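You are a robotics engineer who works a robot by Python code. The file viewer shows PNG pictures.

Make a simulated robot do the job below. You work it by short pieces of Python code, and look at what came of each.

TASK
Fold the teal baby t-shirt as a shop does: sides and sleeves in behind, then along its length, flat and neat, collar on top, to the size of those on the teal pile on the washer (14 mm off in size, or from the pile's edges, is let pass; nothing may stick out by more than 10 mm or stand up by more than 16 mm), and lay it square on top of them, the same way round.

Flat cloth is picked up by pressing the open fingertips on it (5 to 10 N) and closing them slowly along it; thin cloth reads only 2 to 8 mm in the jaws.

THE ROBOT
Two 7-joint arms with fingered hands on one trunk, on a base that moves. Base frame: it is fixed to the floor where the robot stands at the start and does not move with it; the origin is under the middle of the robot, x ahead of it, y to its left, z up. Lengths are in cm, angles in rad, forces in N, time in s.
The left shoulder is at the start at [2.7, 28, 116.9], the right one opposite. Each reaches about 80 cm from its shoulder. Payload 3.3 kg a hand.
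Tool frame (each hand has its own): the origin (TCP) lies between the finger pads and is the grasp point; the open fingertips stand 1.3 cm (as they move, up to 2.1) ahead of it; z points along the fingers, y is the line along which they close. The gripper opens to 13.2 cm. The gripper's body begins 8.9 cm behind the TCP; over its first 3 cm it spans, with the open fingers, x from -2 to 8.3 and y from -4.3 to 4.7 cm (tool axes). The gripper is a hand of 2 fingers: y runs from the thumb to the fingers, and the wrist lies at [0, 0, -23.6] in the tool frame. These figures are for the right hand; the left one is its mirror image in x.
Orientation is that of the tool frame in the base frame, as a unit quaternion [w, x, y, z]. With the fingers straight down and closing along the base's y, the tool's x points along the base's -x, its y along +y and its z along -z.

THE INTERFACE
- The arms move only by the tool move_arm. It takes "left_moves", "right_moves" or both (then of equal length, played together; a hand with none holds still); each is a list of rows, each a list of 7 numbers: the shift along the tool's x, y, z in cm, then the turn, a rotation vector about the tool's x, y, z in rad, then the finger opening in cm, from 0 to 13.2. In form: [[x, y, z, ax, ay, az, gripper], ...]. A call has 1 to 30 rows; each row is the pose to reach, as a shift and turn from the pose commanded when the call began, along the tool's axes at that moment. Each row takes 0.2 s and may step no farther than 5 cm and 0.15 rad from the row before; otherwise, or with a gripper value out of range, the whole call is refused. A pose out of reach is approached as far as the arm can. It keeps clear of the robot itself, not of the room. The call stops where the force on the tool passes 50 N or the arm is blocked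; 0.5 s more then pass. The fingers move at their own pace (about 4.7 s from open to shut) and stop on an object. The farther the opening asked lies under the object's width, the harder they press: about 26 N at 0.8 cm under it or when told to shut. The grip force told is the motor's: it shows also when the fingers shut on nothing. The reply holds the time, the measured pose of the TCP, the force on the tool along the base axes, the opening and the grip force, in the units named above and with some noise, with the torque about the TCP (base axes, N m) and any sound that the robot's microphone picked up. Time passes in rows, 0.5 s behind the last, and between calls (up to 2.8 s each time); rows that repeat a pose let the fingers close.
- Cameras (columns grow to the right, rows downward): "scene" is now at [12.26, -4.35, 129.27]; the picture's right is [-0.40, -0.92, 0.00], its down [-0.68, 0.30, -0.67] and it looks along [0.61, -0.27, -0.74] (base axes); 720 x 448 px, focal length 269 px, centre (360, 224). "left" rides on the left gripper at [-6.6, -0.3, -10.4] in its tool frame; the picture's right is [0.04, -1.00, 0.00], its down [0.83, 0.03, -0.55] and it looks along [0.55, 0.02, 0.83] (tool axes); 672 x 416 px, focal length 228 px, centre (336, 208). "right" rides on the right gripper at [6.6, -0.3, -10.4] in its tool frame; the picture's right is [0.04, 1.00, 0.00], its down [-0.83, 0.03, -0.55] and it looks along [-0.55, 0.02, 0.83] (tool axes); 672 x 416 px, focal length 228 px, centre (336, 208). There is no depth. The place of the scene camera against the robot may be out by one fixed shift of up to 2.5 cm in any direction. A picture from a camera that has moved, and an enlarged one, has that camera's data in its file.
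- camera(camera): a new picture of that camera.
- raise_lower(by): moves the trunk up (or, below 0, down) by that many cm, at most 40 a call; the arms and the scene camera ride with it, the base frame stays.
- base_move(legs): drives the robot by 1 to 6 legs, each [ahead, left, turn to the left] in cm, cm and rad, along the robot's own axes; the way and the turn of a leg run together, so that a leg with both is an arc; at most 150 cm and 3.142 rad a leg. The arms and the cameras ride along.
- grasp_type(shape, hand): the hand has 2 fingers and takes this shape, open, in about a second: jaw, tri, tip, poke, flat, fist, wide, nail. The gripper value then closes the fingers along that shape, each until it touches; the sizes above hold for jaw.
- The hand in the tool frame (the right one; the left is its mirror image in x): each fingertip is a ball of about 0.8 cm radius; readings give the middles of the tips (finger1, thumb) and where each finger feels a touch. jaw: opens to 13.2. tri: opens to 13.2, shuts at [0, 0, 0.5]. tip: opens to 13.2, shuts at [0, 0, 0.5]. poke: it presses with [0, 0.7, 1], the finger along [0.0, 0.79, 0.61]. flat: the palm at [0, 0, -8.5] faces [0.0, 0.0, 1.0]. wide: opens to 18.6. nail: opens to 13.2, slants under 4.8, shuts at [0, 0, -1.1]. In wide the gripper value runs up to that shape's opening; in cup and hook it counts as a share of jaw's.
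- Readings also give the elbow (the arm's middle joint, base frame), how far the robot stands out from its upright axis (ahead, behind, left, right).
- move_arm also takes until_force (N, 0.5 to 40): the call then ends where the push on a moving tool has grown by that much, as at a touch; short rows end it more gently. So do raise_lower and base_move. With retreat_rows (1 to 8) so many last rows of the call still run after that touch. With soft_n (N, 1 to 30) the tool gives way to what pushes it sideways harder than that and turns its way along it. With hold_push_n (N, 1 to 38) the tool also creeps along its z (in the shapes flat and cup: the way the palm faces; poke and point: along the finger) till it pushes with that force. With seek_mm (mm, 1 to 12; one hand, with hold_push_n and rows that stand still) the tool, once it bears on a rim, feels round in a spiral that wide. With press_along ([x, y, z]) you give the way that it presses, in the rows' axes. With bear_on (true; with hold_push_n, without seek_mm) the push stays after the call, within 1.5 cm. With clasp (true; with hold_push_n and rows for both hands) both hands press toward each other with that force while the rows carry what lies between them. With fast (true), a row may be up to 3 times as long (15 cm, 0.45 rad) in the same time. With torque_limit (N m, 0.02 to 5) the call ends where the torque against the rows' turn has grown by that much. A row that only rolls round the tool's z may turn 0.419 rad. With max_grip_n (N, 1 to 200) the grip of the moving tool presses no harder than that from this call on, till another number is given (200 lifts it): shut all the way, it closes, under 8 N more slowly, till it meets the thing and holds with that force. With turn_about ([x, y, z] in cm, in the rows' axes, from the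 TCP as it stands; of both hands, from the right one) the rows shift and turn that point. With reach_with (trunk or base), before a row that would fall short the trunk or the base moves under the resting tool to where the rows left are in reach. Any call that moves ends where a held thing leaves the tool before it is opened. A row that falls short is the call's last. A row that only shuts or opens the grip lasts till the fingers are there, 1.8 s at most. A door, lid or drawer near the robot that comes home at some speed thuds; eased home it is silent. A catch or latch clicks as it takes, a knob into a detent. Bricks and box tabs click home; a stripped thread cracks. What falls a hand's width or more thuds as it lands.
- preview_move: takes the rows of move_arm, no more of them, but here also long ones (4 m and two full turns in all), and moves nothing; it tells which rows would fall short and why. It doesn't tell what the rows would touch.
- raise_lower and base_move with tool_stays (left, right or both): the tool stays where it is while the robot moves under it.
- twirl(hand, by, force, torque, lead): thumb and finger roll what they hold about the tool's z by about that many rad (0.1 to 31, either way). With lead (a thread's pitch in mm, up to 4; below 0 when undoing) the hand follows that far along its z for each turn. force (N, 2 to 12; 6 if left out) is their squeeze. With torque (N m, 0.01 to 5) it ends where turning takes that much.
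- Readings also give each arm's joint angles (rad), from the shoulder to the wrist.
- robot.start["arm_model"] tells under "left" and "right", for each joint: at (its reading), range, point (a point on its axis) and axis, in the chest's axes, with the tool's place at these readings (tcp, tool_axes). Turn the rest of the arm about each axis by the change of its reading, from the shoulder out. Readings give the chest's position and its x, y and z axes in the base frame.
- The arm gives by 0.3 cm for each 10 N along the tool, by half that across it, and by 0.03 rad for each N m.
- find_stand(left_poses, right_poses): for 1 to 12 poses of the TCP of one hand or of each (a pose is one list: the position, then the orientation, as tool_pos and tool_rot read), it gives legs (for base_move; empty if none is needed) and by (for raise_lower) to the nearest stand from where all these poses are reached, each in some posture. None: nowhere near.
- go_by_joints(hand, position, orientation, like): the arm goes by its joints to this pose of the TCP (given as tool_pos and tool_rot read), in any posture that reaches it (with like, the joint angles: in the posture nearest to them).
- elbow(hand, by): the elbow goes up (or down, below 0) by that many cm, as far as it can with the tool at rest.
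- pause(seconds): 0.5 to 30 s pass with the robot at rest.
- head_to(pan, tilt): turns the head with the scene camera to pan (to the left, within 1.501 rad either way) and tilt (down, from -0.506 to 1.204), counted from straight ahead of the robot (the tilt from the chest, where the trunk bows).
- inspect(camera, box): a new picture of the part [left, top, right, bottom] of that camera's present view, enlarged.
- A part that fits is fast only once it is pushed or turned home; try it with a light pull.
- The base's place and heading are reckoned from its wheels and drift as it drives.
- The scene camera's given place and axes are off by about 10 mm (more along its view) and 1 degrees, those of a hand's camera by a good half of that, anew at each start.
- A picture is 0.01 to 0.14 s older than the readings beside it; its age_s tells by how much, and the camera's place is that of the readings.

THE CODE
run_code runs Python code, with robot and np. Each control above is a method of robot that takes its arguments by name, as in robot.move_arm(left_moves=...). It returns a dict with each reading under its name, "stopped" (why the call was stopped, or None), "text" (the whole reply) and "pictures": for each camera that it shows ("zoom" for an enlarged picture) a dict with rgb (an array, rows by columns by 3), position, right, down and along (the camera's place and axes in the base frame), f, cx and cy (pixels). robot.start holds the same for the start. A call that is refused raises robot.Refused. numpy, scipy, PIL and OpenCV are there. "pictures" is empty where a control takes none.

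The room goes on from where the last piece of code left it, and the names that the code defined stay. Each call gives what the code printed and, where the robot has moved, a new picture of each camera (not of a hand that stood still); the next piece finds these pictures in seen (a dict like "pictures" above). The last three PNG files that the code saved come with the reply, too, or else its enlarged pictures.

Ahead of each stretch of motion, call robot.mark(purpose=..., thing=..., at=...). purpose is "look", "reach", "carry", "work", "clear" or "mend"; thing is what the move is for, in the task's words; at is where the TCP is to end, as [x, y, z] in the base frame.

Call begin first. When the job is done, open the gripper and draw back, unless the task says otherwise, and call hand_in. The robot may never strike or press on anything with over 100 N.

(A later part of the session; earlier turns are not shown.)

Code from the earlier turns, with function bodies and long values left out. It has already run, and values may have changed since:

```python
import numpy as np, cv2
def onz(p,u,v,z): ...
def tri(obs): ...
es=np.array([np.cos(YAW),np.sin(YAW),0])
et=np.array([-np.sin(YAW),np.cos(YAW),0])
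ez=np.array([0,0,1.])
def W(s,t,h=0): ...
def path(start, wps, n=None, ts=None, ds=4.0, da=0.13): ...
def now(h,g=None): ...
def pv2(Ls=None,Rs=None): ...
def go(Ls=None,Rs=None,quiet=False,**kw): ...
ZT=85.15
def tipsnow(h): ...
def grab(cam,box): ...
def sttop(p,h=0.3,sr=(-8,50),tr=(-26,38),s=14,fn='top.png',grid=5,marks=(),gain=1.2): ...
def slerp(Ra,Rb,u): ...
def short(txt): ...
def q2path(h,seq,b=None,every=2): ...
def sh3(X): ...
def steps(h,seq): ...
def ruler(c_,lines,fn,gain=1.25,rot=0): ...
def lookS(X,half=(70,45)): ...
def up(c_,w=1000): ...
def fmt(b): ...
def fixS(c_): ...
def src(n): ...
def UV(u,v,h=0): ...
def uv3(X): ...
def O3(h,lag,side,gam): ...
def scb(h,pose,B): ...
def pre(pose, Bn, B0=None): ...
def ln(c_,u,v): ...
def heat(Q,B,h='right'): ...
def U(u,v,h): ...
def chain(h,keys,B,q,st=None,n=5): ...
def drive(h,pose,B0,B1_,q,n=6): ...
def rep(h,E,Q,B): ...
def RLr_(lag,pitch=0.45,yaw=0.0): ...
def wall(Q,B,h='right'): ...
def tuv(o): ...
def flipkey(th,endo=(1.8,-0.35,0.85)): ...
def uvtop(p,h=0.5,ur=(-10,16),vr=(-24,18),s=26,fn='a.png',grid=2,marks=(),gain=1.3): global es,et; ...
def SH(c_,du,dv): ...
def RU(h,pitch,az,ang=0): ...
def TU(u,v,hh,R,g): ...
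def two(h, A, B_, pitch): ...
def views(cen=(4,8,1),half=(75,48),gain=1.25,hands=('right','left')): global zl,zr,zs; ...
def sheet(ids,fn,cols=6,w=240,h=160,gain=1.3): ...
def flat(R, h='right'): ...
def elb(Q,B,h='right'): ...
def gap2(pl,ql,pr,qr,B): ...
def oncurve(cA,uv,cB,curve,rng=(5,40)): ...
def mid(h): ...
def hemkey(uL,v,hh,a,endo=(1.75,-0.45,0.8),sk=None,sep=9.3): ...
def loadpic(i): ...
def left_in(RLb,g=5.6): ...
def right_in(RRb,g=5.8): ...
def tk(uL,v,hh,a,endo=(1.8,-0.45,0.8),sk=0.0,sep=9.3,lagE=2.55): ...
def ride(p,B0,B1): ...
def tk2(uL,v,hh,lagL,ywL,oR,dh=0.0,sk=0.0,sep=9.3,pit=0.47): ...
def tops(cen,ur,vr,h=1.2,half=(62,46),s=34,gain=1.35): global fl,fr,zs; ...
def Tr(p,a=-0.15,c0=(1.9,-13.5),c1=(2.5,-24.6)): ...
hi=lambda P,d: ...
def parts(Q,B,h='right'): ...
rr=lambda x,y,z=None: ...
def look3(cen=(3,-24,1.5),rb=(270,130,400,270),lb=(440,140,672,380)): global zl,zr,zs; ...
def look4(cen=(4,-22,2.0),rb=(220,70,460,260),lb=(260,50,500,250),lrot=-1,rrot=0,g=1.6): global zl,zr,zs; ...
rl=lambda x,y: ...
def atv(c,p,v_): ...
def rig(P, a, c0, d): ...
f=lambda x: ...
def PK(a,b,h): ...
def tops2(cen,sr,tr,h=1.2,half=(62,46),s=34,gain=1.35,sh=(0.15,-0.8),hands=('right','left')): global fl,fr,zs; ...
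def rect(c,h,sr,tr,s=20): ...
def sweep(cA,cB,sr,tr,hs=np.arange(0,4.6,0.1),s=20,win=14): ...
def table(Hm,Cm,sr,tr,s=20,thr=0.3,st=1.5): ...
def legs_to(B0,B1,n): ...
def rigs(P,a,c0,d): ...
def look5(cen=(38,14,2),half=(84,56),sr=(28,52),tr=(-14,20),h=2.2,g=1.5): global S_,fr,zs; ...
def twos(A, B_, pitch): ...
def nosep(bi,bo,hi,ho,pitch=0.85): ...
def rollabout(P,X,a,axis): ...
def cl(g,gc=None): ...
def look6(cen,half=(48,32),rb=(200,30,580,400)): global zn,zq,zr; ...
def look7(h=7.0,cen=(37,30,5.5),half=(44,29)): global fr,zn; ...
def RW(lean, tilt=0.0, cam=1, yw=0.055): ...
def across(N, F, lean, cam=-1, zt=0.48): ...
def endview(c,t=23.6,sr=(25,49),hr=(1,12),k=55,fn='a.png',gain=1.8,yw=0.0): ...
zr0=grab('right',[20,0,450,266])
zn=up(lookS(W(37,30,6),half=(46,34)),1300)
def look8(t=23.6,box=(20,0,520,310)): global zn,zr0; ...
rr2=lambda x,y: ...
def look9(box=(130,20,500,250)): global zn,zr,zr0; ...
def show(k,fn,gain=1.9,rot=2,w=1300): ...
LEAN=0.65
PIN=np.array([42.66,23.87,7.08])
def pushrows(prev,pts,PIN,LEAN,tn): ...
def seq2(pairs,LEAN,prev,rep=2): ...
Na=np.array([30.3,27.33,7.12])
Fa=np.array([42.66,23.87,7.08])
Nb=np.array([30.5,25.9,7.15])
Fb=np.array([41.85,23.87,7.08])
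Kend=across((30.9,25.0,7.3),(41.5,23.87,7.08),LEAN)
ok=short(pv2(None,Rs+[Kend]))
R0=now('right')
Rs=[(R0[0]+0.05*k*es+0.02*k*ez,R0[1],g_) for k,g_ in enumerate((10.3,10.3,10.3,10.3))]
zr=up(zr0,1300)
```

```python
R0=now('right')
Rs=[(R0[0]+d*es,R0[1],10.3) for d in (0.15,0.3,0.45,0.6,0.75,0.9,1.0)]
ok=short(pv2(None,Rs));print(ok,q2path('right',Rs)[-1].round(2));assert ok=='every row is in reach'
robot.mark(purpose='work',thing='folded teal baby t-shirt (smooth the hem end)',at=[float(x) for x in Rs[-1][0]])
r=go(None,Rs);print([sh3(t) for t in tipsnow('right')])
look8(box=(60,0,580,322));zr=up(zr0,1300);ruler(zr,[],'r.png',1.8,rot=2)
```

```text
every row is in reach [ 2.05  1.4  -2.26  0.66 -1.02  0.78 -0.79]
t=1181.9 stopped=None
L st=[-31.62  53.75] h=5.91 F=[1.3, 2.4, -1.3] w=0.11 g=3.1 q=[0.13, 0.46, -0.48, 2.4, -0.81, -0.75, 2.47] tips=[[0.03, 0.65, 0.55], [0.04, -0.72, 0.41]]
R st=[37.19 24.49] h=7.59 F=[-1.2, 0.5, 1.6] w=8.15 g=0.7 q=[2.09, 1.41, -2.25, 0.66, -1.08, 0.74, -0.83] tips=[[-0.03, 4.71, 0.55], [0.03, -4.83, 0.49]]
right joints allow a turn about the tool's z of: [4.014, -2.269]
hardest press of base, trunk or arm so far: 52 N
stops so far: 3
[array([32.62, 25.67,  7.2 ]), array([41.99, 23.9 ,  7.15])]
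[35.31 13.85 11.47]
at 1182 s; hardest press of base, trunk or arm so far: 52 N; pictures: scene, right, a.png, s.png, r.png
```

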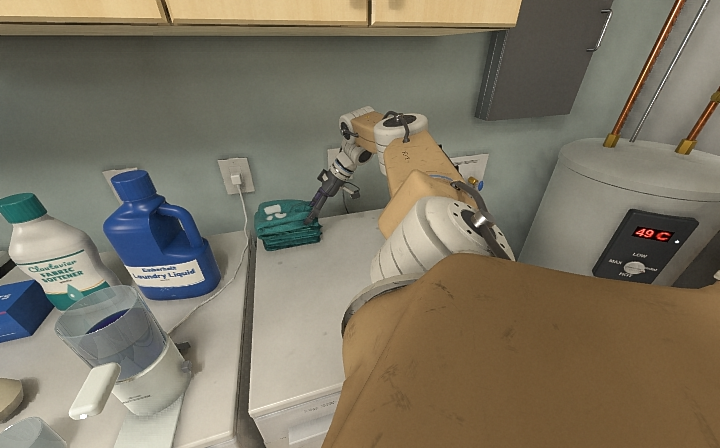

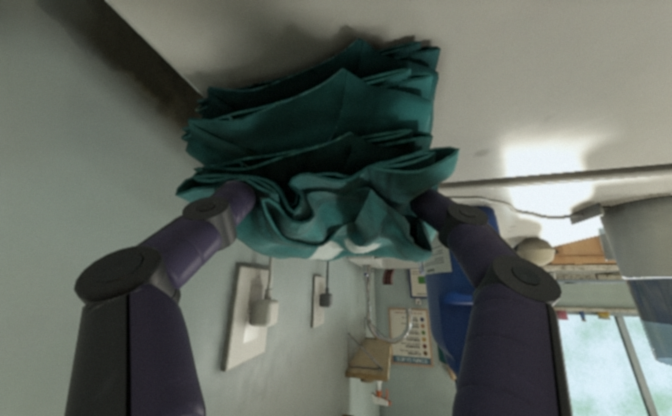

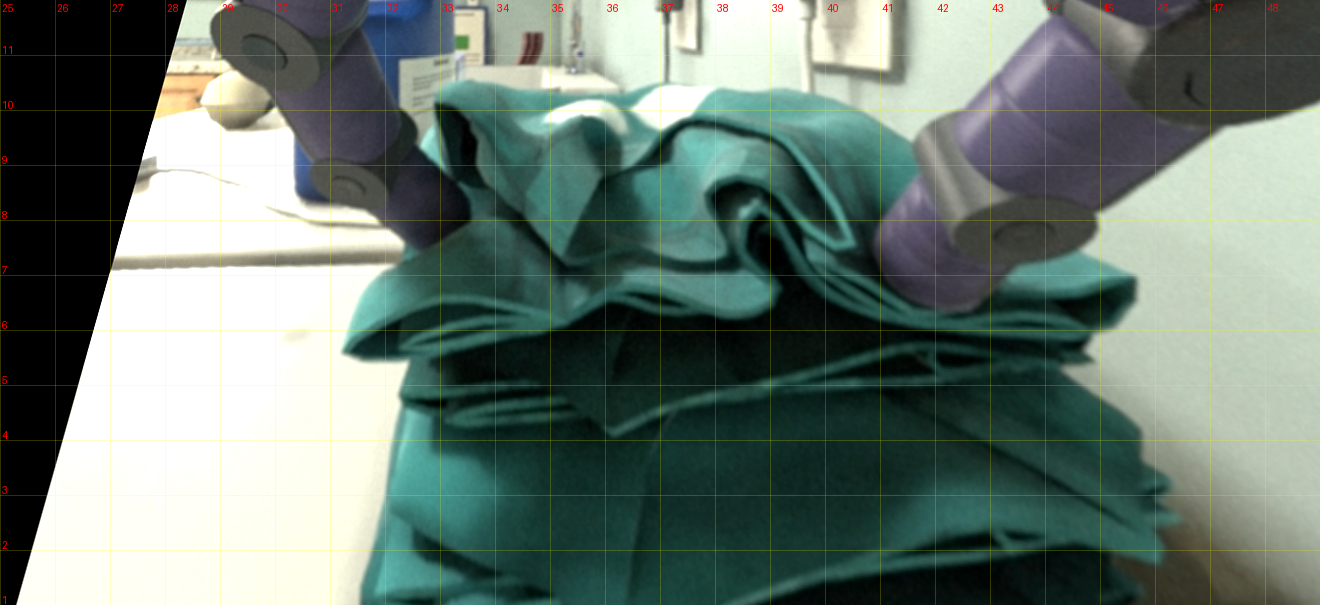

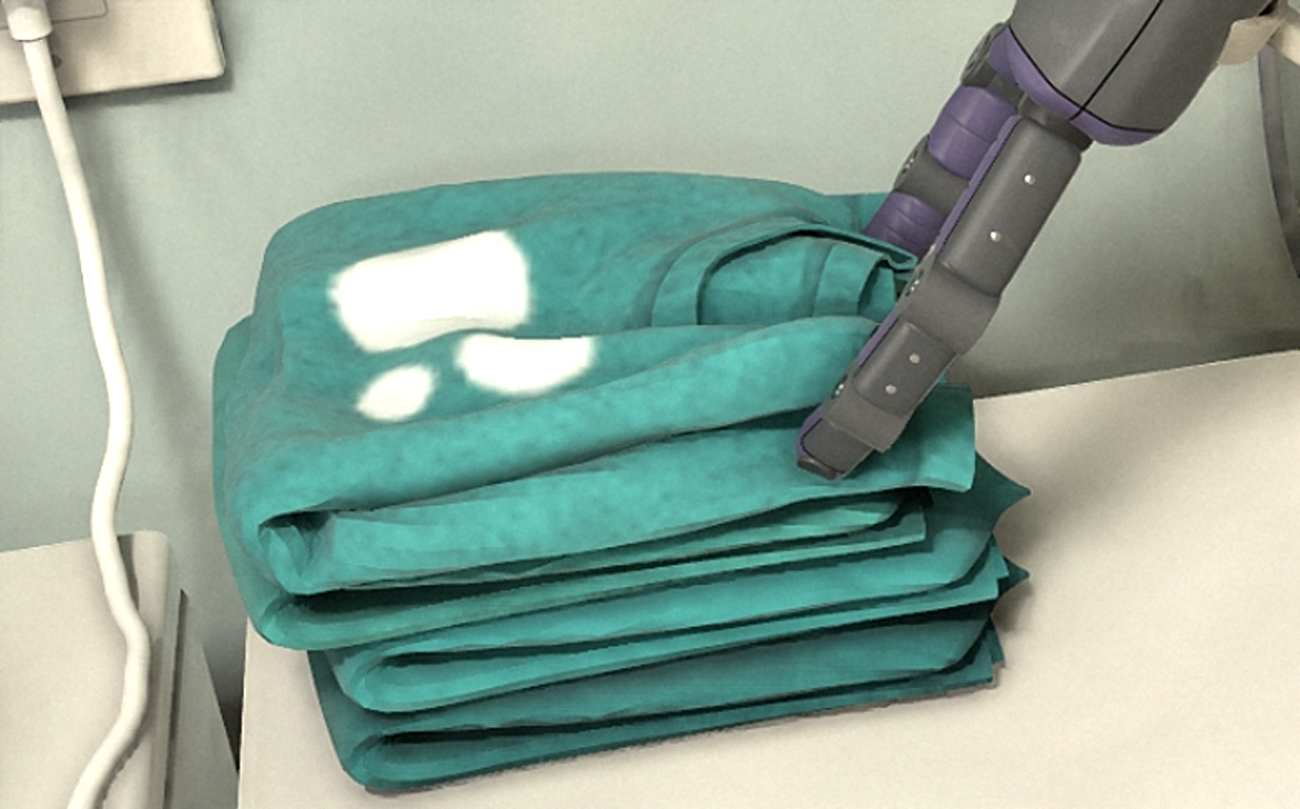

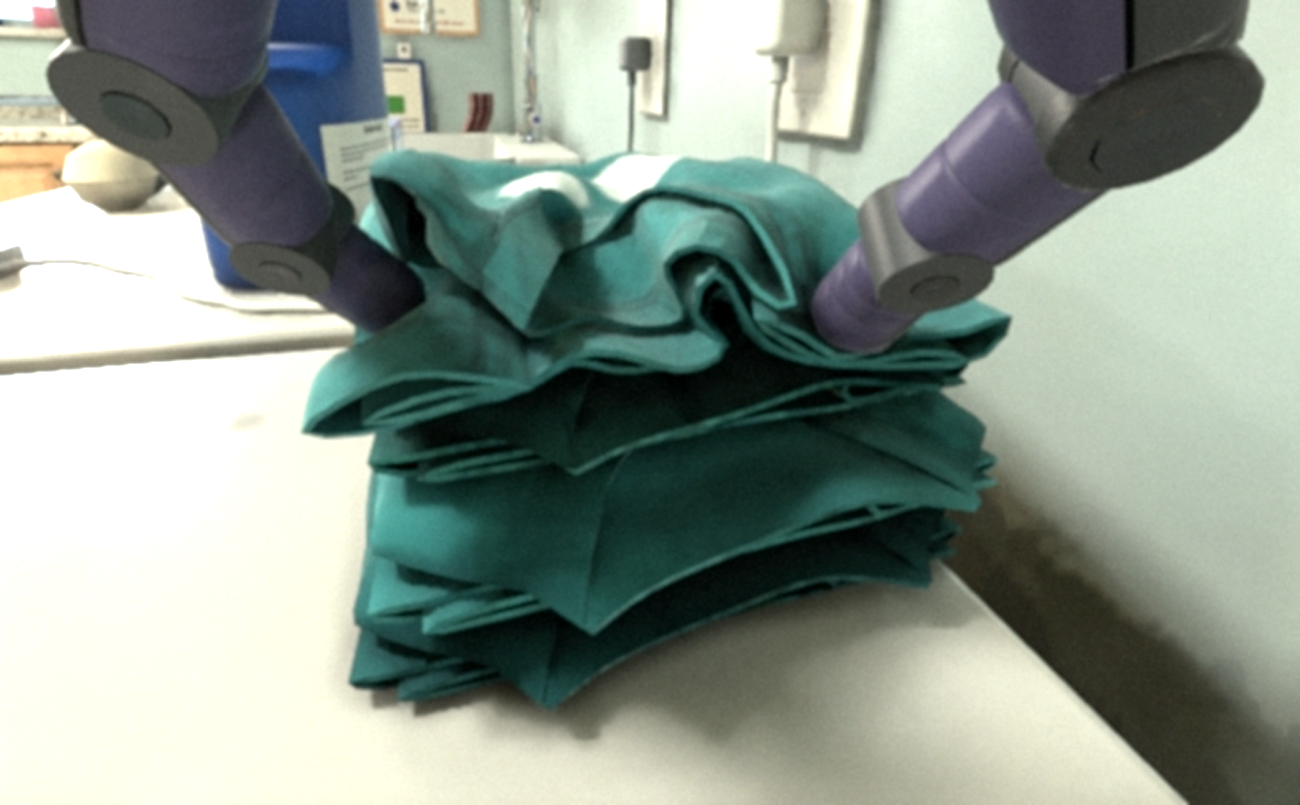

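```python
R0=now('right')
Rs=[(R0[0]+dh*ez+dt*et+ds*es,R0[1],12.0) for dh,dt,ds in [(0.25,0,0),(0.45,0,-0.05),(0.6,0,-0.15),(0.75,-0.05,-0.3),(0.95,-0.15,-0.45),(1.3,-0.3,-0.6),(1.9,-0.5,-0.7),(2.6,-0.7,-0.8),(3.2,-0.8,-0.8)]]
ok=short(pv2(None,Rs));print(ok);assert ok=='every row is in reach'
robot.mark(purpose='clear',thing='folded teal baby t-shirt (hem end)',at=[float(x) for x in Rs[-1][0]])
r=go(None,Rs);print([sh3(t) for t in tipsnow('right')])
look8(box=(70,0,590,322));zr=up(zr0,1300);ruler(zr,[],'r.png',1.8,rot=2)
```

```text
every row is in reach
t=1184.1 stopped=None
L st=[-31.61  53.76] h=5.91 F=[1.4, 2.5, -1.4] w=0.02 g=2.9 q=[0.13, 0.46, -0.48, 2.4, -0.81, -0.75, 2.47] tips=[[0.03, 0.65, 0.55], [0.04, -0.72, 0.41]]
R st=[36.49 23.75] h=10.86 F=[-0.2, 0.3, 0.4] w=11.89 g=0.0 q=[2.26, 1.4, -2.24, 0.6, -1.3, 0.64, -0.97] tips=[[0.04, 6.78, 0.5], [-0.07, -6.9, 0.5]]
right joints allow a turn about the tool's z of: [4.189, -2.094]
hardest press of base, trunk or arm so far: 52 N
stops so far: 3
[array([29.86, 25.23, 10.49]), array([43.34, 22.87, 10.46])]
[34.6  13.11 14.73]
at 1184 s; hardest press of base, trunk or arm so far: 52 N; pictures: scene, right, a.png, s.png, r.png
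```

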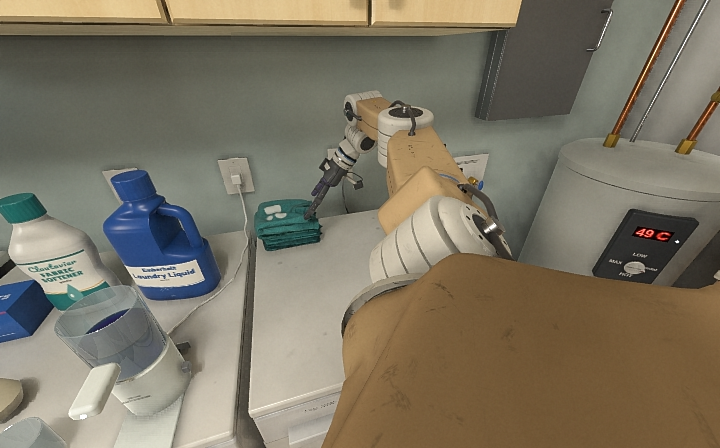

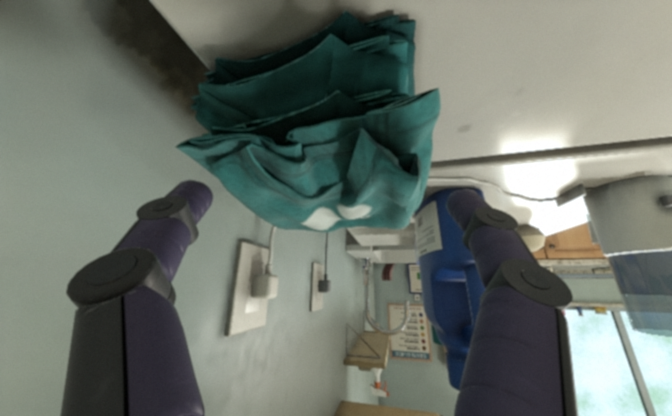

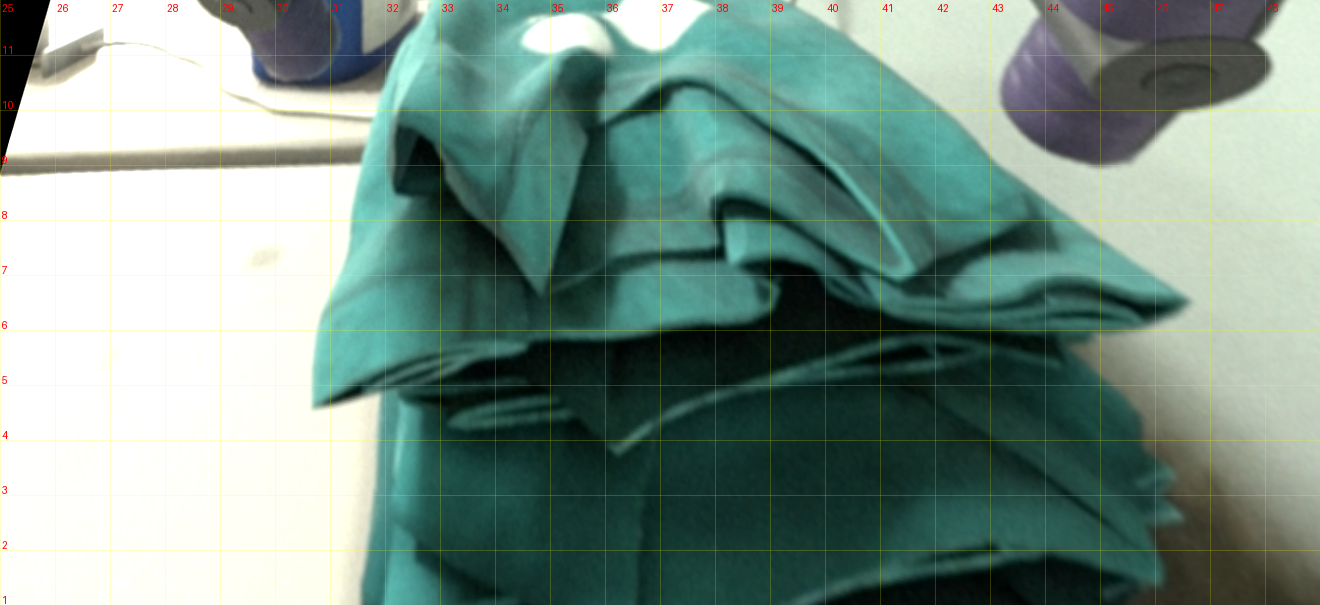

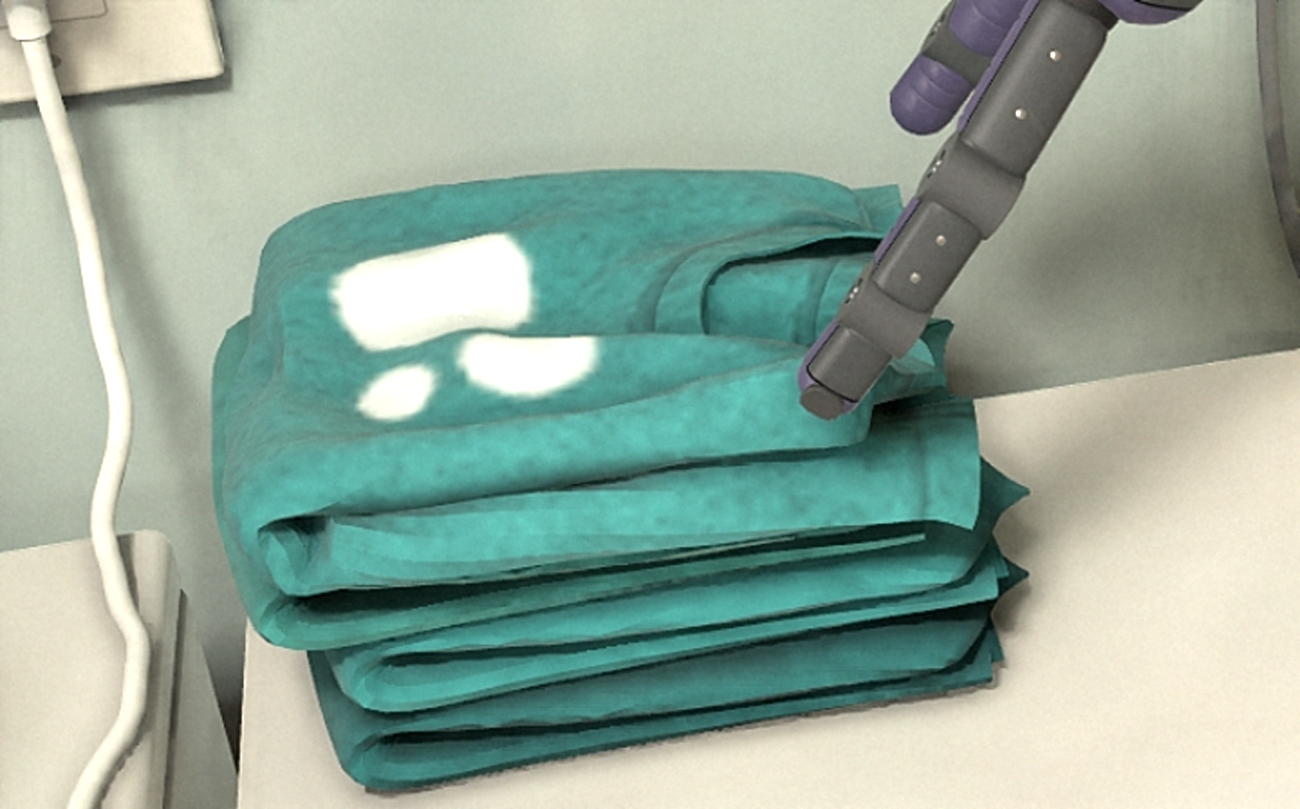

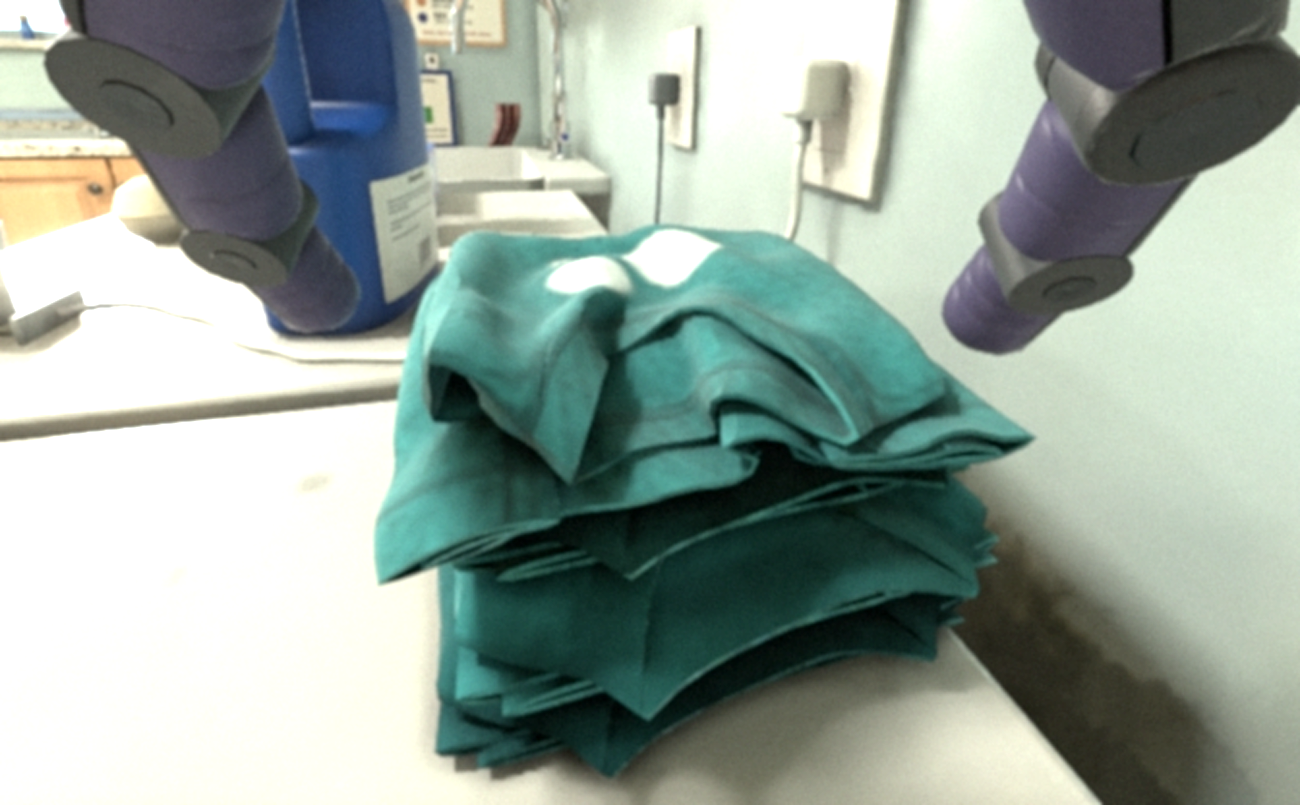

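```python
rr2=lambda x,y:(zr,zr['rgb'].shape[1]-x,zr['rgb'].shape[0]-y)
for nm,a,b in [('hemN',(975,528),(380,583)),('flapN',(974,399),(560,519)),('shN low',(866,438),(432,418)),('neck2N',(1029,491),(648,717)),('neck3N',(1028,574),(612,776)),('top hemN',(924,540),(453,570)),('bot hemN',(993,683),(437,751)),('hemF',(899,185),(1034,438)),('shF',(853,190),(945,385)),('midpaw',(528,364),(603,275)),('neck2F',(953,322),(975,596))]:
    X,e=tri([(zn,*a),rr2(*b)]);print(nm,sh3(X),e.round(2))
sttop(zr0,h=6.5,sr=(26,50),tr=(18,44),s=40,fn='a.png',grid=2,gain=1.7)
print('bot',sh3(onz(zn,375,791,ZT+0.05)),sh3(onz(zn,993,685,ZT+0.05)), sh3(onz(*rr2(437,752),ZT+0.1)))
```

```text
hemN [31.05 22.46  5.51] [0.01 0.01]
flapN [34.59 22.19  6.88] [0.01 0.01]
shN low [31.85 24.71  7.79] [0.01 0.01]
neck2N [36.23 21.04  2.94] [0.08 0.08]
neck3N [35.53 21.3   0.9 ] [0.07 0.07]
top hemN [32.19 23.68  4.53] [0.03 0.03]
bot hemN [31.65 22.48  0.52] [0.01 0.01]
hemF [46.33 23.69  6.73] [0.01 0.01]
shF [44.52 24.85  7.68] [0.01 0.01]
midpaw [36.35 32.64  8.28] [0.2 0.2]
neck2F [44.68 22.61  3.16] [0.1 0.1]
bot [30.82 37.13  0.05] [32.21 22.49  0.05] [31.57 22.75  0.1 ]
at 1184 s; hardest press of base, trunk or arm so far: 52 N; pictures: a.png
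```

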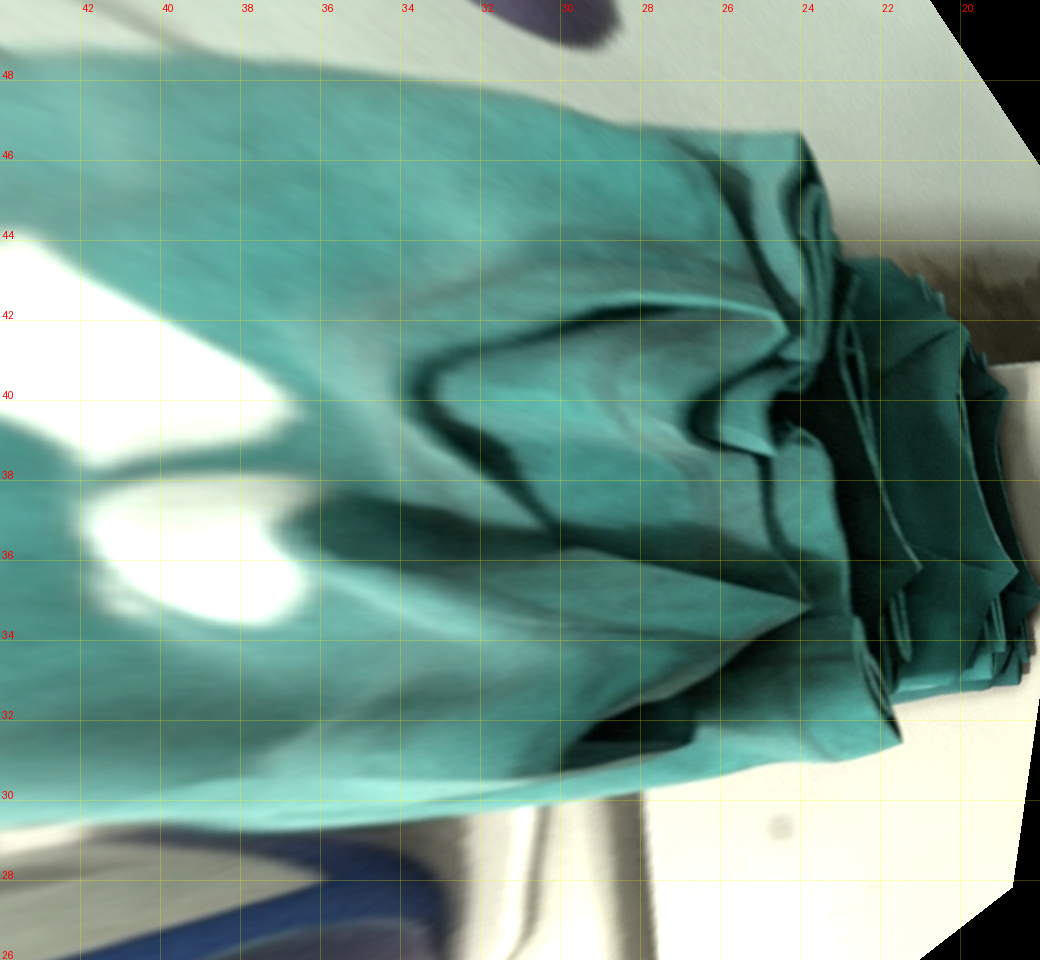

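```python
for nm,a,b in [('plate corner',(222,76),(873,203)),('plug bottom',(24,36),(806,118))]:
    X,e=tri([(zn,*a),rr2(*b)]);print(nm,sh3(X),e.round(2))
zs0=lookS(W(37,31,6.5),half=(39,26));sr=(29,47);tr=(22,42)
Hm,Cm=sweep(zr0,zs0,sr,tr,hs=np.arange(5.5,11.1,0.1),win=12);table(Hm,Cm,sr,tr,thr=0.45,st=1.25)
zy=up(lookS(W(40,26,7.2),half=(20,13)),1300);ruler(zy,[],'s.png',1.7)
zA=grab('right',[160,70,340,200]);ruler(up(zA,1300),[],'r.png',1.9,rot=2)
```

```text
plate corner [52.05 41.7   9.12] [0.06 0.06]
plug bottom [49.02 45.37 12.82] [0.72 0.72]
       41.0  39.8  38.5  37.2  36.0  34.8  33.5  32.2  31.0  29.8  28.5  27.2  26.0  24.8  23.5  22.2
 46.0     .     .     .   7.9   8.3   8.6     .   8.6   8.7   8.7   9.9  10.1     .   7.5   8.8     .
 45.0     .   8.5   8.5   8.7   8.4   8.7   8.9   8.6   8.8   8.8   8.6   8.4   8.2     .   8.9     .
 44.0   8.4   8.3   8.4   8.6   8.9   8.8   9.0   9.1   8.9   8.9   8.6   8.4  10.6  10.9     .     .
 43.0   8.4   8.4   8.3   8.3   8.7   8.7   9.1   9.4   9.1   9.0   8.8   8.7     .  10.9  10.0   9.9
 42.0     .     .     .   8.7   8.7   9.1   9.1   7.5   9.1   8.9   8.5   8.6   8.5     .     .   5.9
 41.0   7.9     .     .   9.0   9.0   9.2   9.2   9.1     .   8.6   8.5   8.5   8.4   8.2     .     .
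 40.0     .     .     .   9.0   9.0   9.2   5.5   5.7     .     .   8.7   8.5   8.2   8.2     .     .
 39.0     .     .     .     .   8.1   8.3   9.6   7.9   8.0     .   8.8   8.6   8.2     .     .     .
 38.0     .     .     .     .   8.1   8.3   6.7   8.1     .     .     .   5.5     .     .   6.5   7.7
 37.0   7.7     .     .   8.2   7.2   6.7   6.7   6.7     .     .     .  10.0     .     .   7.7   6.5
 36.0     .     .     .   8.1   6.5   6.7   6.8  10.0   9.6   7.1   7.2  10.1     .     .     .     .
 35.0     .     .     .   8.0   8.0  10.2   8.7   8.3   5.8   6.0   6.1   7.4   6.3     .     .   7.3
 34.0  10.0     .     .     .   9.4  11.0   5.5  10.7   6.7   6.9   6.1   6.2   6.3   6.3     .     .
 33.0  10.1     .     .   9.6   9.0   9.0   7.0   9.0   6.8   6.8   9.2     .     .     .     .     .
 32.0  10.1     .     .   9.6   9.1   9.1   9.0   9.1   9.2   9.3   7.8   9.4   6.0   6.9     .     .
 31.0     .   8.9     .     .   8.5   8.3   5.7   8.4   8.4   8.5   7.8   7.7   7.5   6.5  10.2  10.8
 30.0   9.0   8.9     .   6.7   6.8   6.7   6.5   8.4   9.1     .  11.0     .   7.6   6.7     .     .
at 1184 s; hardest press of base, trunk or arm so far: 52 N; pictures: s.png, r.png
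```

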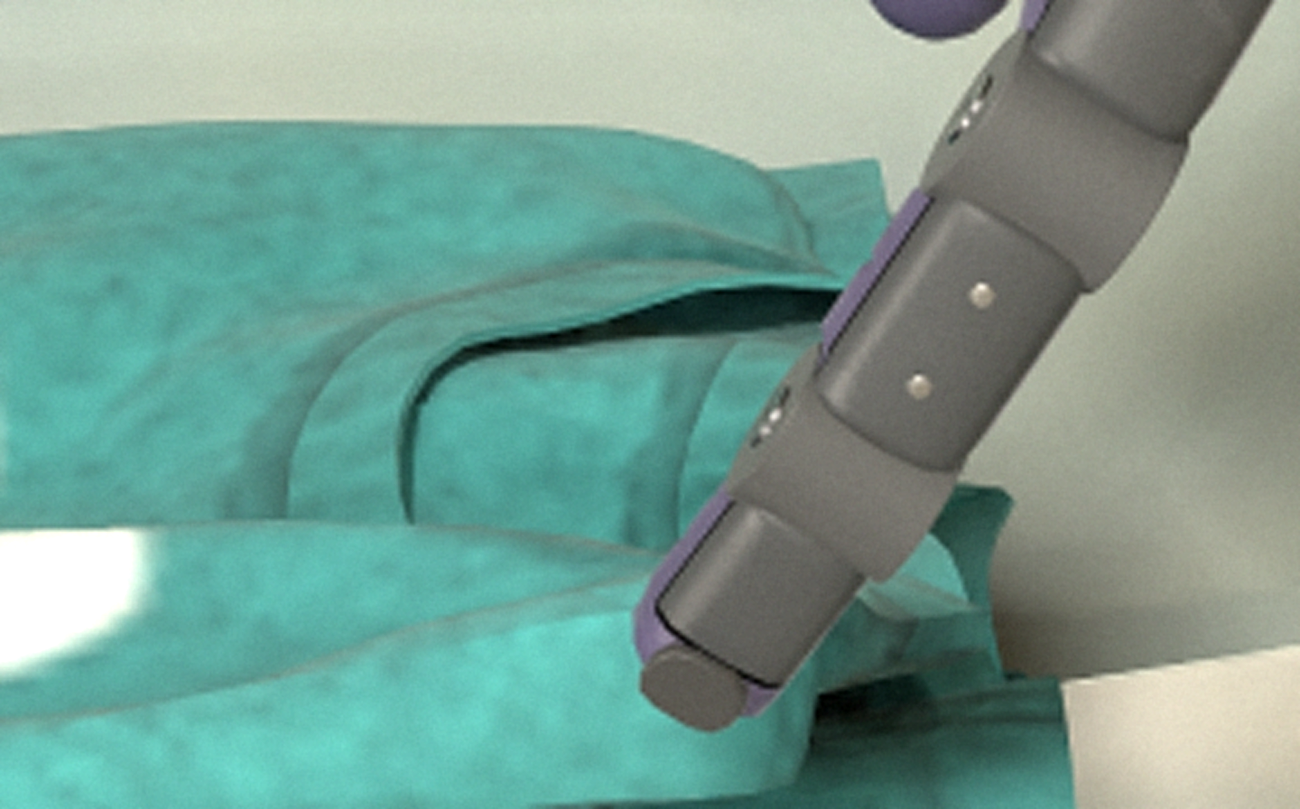

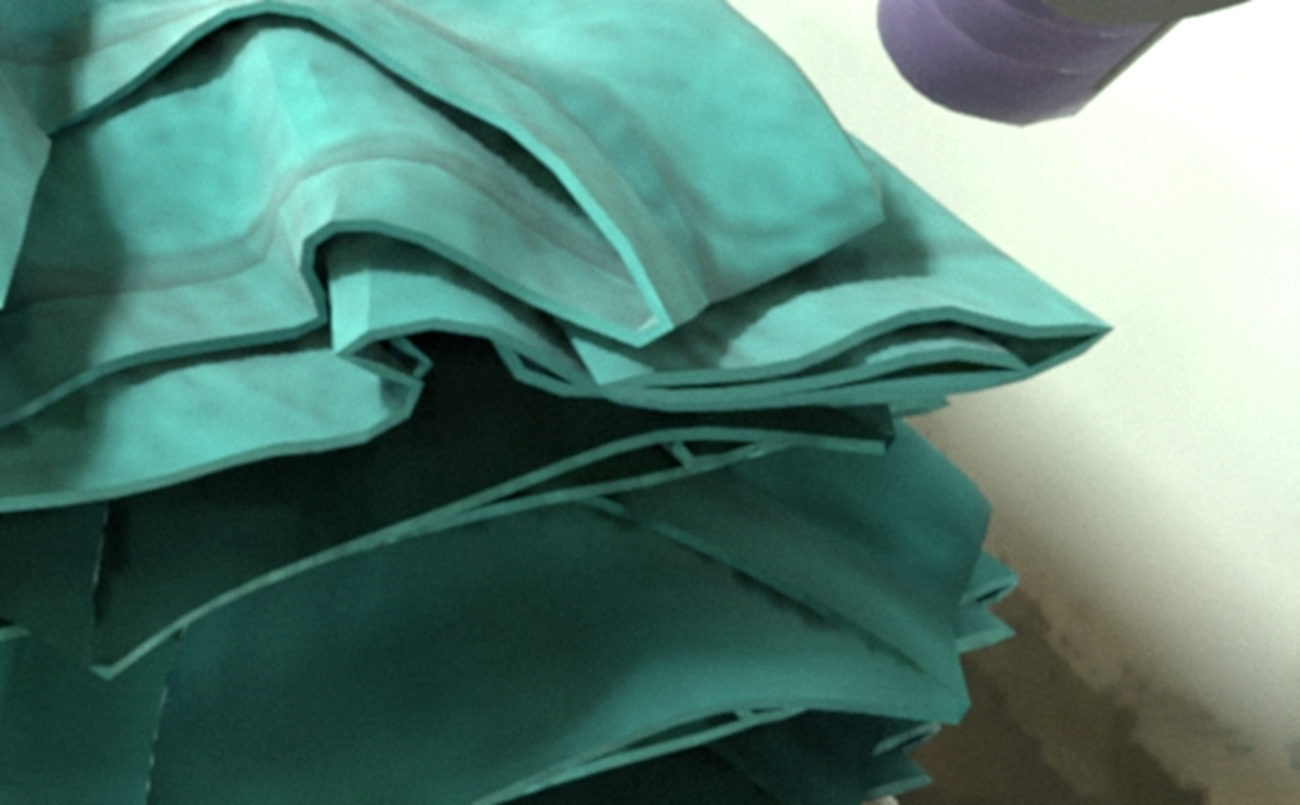

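```python
LEAN=0.22;R0=now('right')
V=across((30.2,26.3,11.3),(34.3,26.3,11.5),LEAN)
Rs=path(R0,[(0.5*(R0[0]+V[0])+1.2*ez,slerp(R0[1],V[1],0.5),0.5*(R0[2]+V[2])),V],n=16,ts=[8,16])
K0=across((30.2,26.3,8.3),(34.3,26.3,8.5),LEAN)
ok=short(pv2(None,Rs+[K0]));print(ok,steps('right',Rs),V[2],q2path('right',Rs+[K0])[-2:].round(2));assert ok=='every row is in reach'
robot.mark(purpose='reach',thing='folded teal baby t-shirt (near shoulder)',at=[float(x) for x in K0[0]])
zprev=zr0
r=go(None,Rs);print([sh3(t) for t in tipsnow('right')])
look7(7.0,half=(46,32))
zr0=grab('right',[130,0,560,266]);zr=up(zr0,1300);ruler(zr,[],'r.png',1.7,rot=2)
```

```text
every row is in reach (np.float64(0.47), np.float64(0.029)) 2.474875150354758 [[ 2.29  1.15 -2.4   0.78 -1.45  0.46 -0.87]
 [ 2.23  1.2  -2.36  0.86 -1.37  0.42 -0.81]]
t=1187.8 stopped=None
L st=[-31.61  53.74] h=5.92 F=[1.3, 2.3, -1.3] w=0.02 g=3.0 q=[0.12, 0.46, -0.48, 2.4, -0.81, -0.75, 2.47] tips=[[0.03, 0.65, 0.55], [0.04, -0.72, 0.41]]
R st=[32.19 26.18] h=11.77 F=[-0.2, 0.1, 0.6] w=2.41 g=0.1 q=[2.31, 1.16, -2.36, 0.8, -1.48, 0.4, -0.87] tips=[[0.05, 1.79, 0.37], [0.01, -1.9, 0.37]]
right joints allow a turn about the tool's z of: [3.84, -2.094]
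hardest press of base, trunk or arm so far: 52 N
stops so far: 3
[array([30.42, 26.21, 11.31]), array([34.1 , 26.24, 11.5 ])]
[31.78 18.06 19.89]
at 1188 s; hardest press of base, trunk or arm so far: 52 N; pictures: scene, right, s.png, a.png, r.png
```

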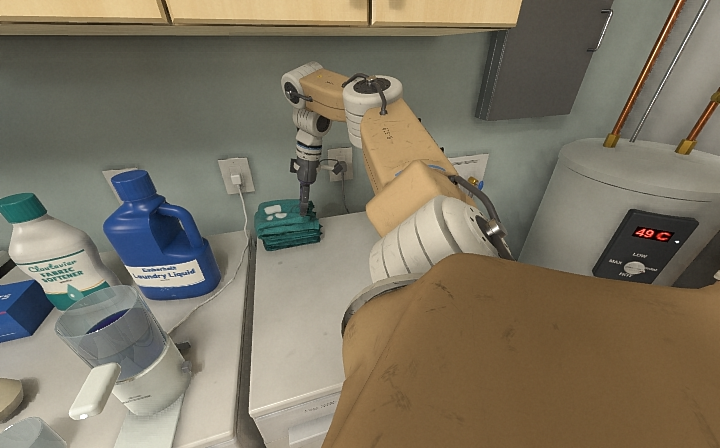

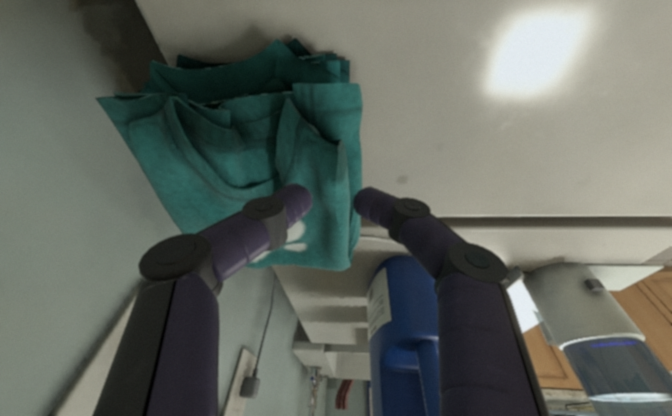

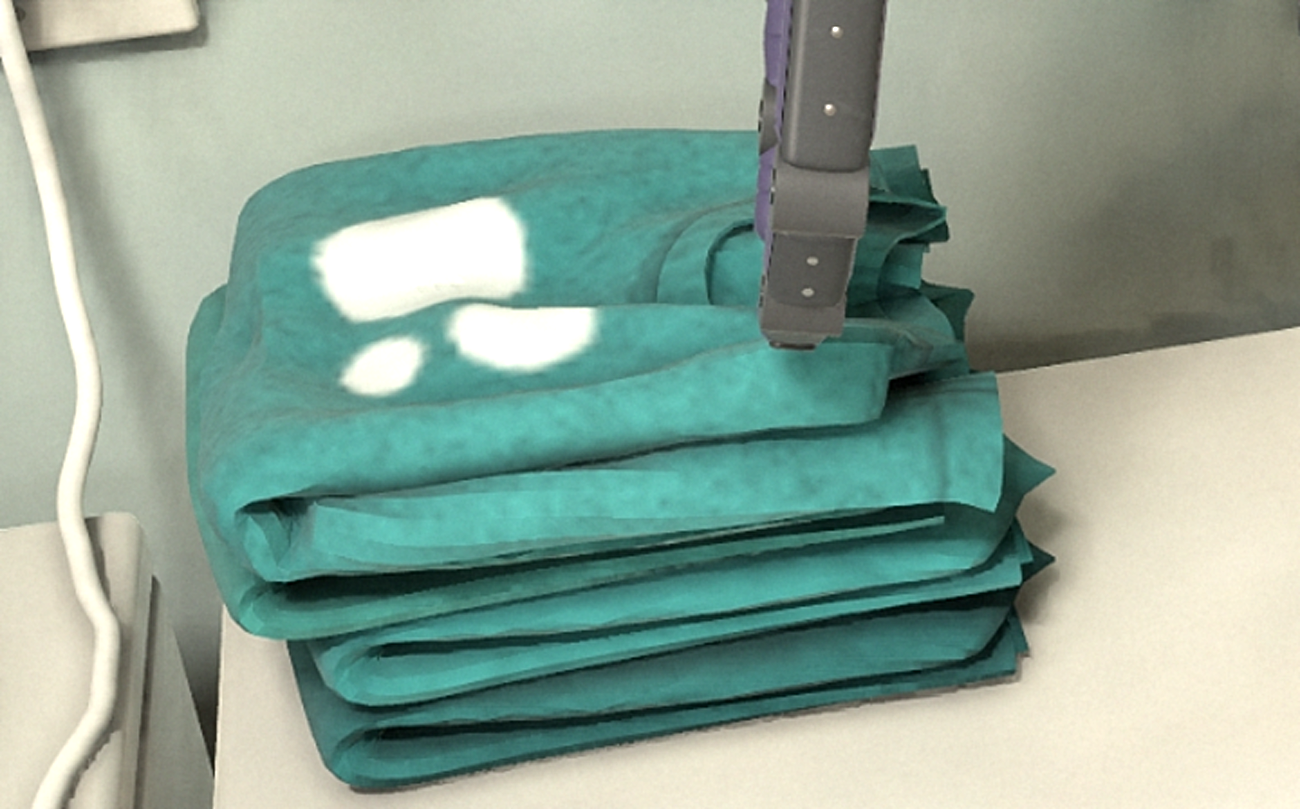

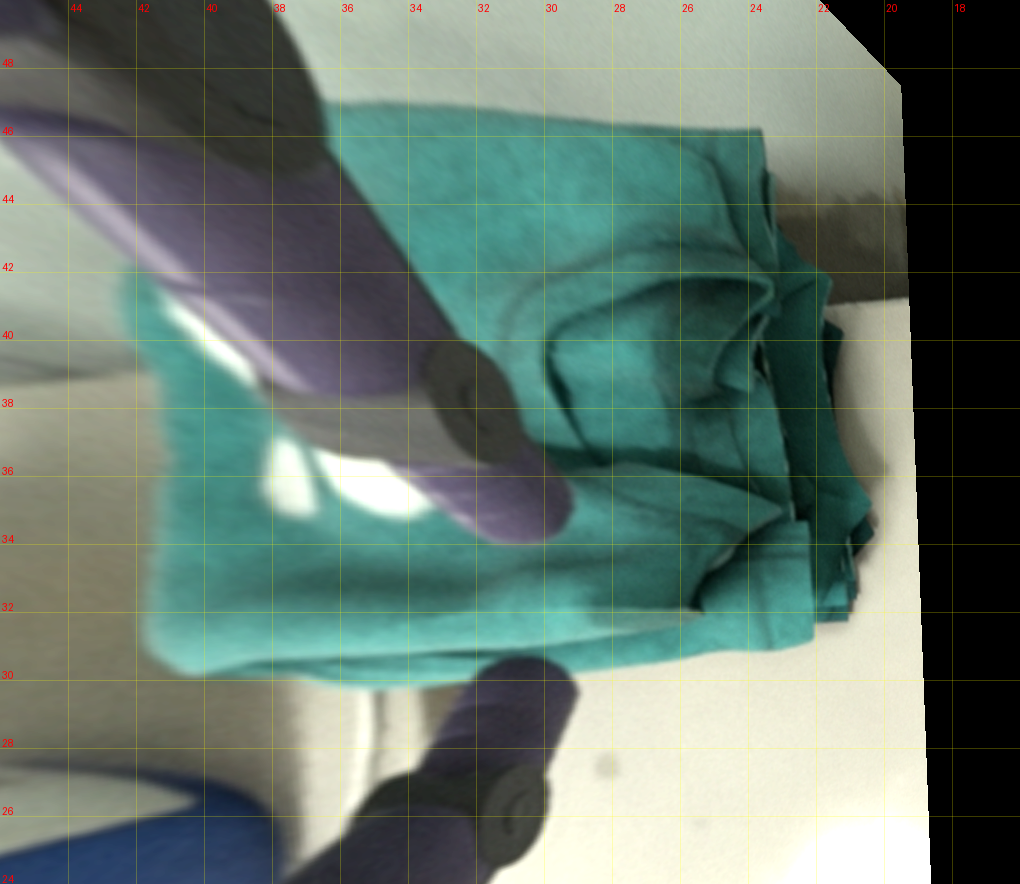

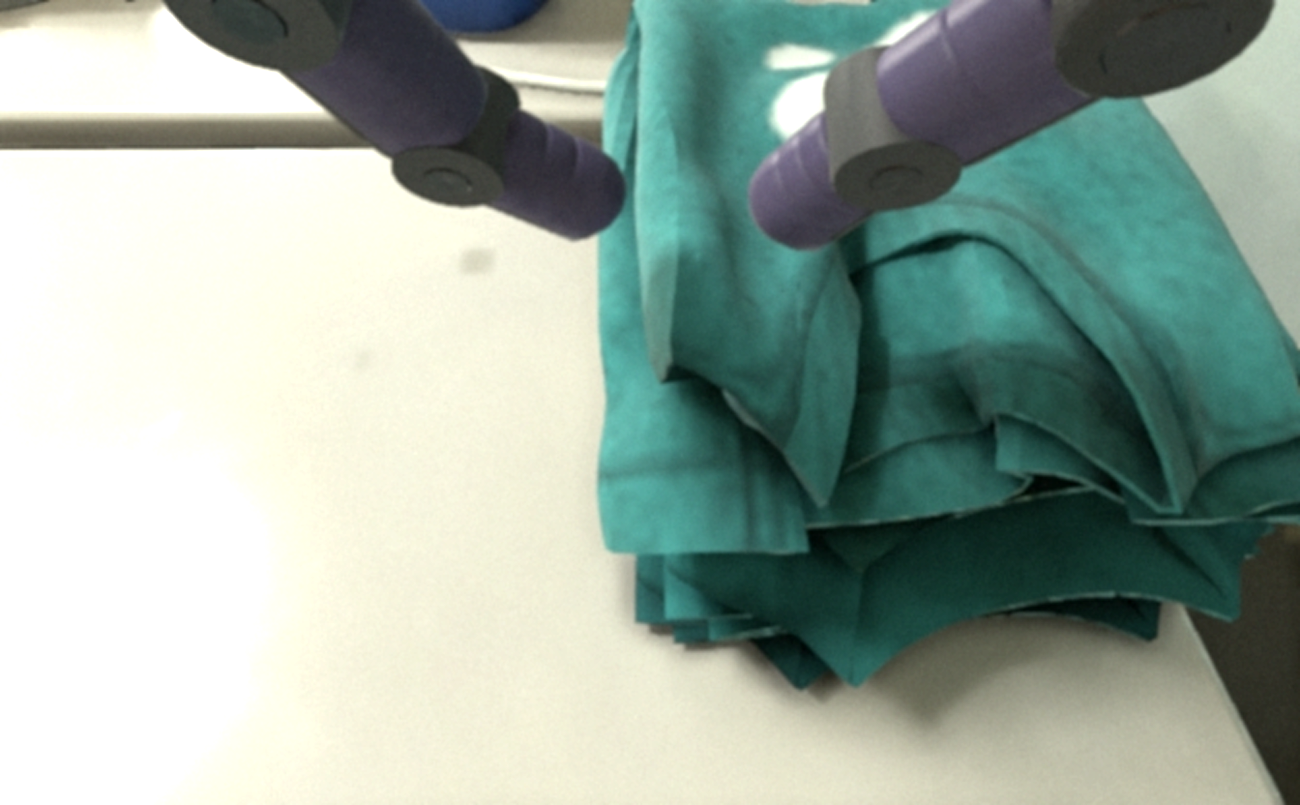

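```python
zfull=grab('right',[80,30,400,290])
sr=(29,47.5);tr=(21.5,42)
Hm,Cm=sweep(zfull,zprev,sr,tr,hs=np.arange(5.5,11.1,0.08),win=10);table(Hm,Cm,sr,tr,thr=0.45,st=1.0)
zp=up(zprev,1300)
rA=lambda x,y:(zr,zr['rgb'].shape[1]-x,zr['rgb'].shape[0]-y)
rB=lambda x,y:(zp,zp['rgb'].shape[1]-x,zp['rgb'].shape[0]-y)
for nm,a,b in [('hemN',(608,551),(380,583)),('flapN',(807,550),(560,519)),('shN top',(671,363),(431,362)),('neckN',(824,506),(572,484)),('neckF',(1182,512),(852,445)),('wrinkle',(861,315),(608,358)),('bot hemN',(637,622),(437,751)),('neck2N',(855,686),(648,717))]:
    X,e=tri([rA(*a),rB(*b)]);print(nm,sh3(X),e.round(2))
```

```text
41.0  40.0  39.0  38.0  37.0  36.0  35.0  34.0  33.0  32.0  31.0  30.0  29.0  28.0  27.0  26.0  25.0  24.0  23.0  22.0
 46.5   7.3   7.5   7.8     .     .     .     .   9.7   8.1   8.3   8.1   7.9   7.3   6.5   6.7     .     .   9.6   6.5   6.8
 45.5   8.5     .  10.8  10.9     .     .     .     .   8.1   8.4   8.3   8.1   8.1   7.8   8.1   5.6   8.5     .   6.4   6.6
 44.5   8.5   8.7   8.9     .     .   6.1   6.3     .     .   8.6   8.5   8.3   8.3   8.5   6.6   7.0   7.2   7.1     .   8.3
 43.5     .   7.8     .     .   5.8   6.1   6.3     .     .     .   9.0   8.9   8.9   8.7  10.6   7.2   7.3   7.2     .   9.0
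 42.5  10.0  10.1   9.1   6.7     .   6.4     .   9.6     .   9.2   5.5   8.9   8.5   8.5   8.5   7.4   7.4   7.3     .     .
 41.5     .     .     .   6.9   7.1     .     .   8.9   9.1   9.5   5.9   8.5   8.4   8.3   8.3   8.1   8.1   7.6     .     .
 40.5   7.8     .     .     .     .     .     .     .     .   5.8   7.7   8.5   8.5   8.4   8.2   8.1   8.1   7.7     .   5.5
 39.5   7.7     .     .   8.8     .     .     .     .     .   6.9   8.4   8.5   8.6   8.5   8.2   8.1   8.2   7.7   6.5   6.8
 38.5   9.7  10.1  10.5   8.5   8.4  10.9   6.3   9.9     .   6.3   6.3   8.5   8.6   7.7   8.0   8.8  10.1   6.3   6.3     .
 37.5     .     .  10.4   8.3   8.5   6.2   6.5     .   9.9     .   6.1   6.4   7.7   7.5   6.7   7.1  10.1   6.6   6.4     .
 36.5     .     .   6.1   8.1   8.1  11.0   6.9   7.2  10.9     .     .   7.7   7.9   7.4   7.7   8.0   8.1   6.7   6.3   6.4
 35.5   9.4     .   8.6   8.1   7.9   6.3   6.5   7.5   8.5     .     .     .     .   7.5   8.6   8.1   8.1   7.9   6.4   6.4
 34.5     .   8.8  10.4   8.5   8.0   8.0   9.7  10.1   8.3   8.4     .     .   5.5   5.8   8.7   8.7   8.7   8.4   6.5   6.5
 33.5     .   7.1  10.4  10.5   8.5   8.1   9.2   7.9   8.1   8.2   8.5   8.1   8.5   8.5   8.6   8.8   8.8   7.0     .   6.5
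 32.5   9.3  10.5  10.5  10.5   8.6   8.9   9.2   9.3   9.5   9.2   9.2   9.3   9.2   9.4   9.7     .   7.5   6.9   6.5   6.5
 31.5  10.4  10.5  10.9   8.9   8.7   8.9   9.1   6.1   8.9   9.0   9.2   9.3   9.3   9.3   9.5   6.4   6.7   6.6   6.5   6.5
 30.5   9.8  10.4  10.8   8.5   5.7   5.8   5.9   6.3   6.5   8.9   9.9  10.1   8.8   9.1   6.3   6.5   6.6   6.0   6.1   6.5
 29.5     .     .   9.2   9.3     .  10.7   8.1   8.5   6.9   7.4   7.7     .   8.4   8.4   6.1   6.5   5.6   5.8   5.9   6.3
hemN [31.07 22.53  5.48] [0.04 0.04]
flapN [34.63 22.32  6.8 ] [0.04 0.04]
shN top [32.05 24.38  9.33] [0. 0.]
neckN [34.92 22.97  7.11] [0.06 0.06]
neckF [41.18 23.08  7.48] [0.16 0.16]
wrinkle [35.96 26.44  8.18] [0.02 0.02]
bot hemN [31.69 22.54  0.48] [0.05 0.05]
neck2N [36.26 21.11  2.72] [0.04 0.04]
at 1188 s; hardest press of base, trunk or arm so far: 52 N; pictures: 2943_zoom.png
```

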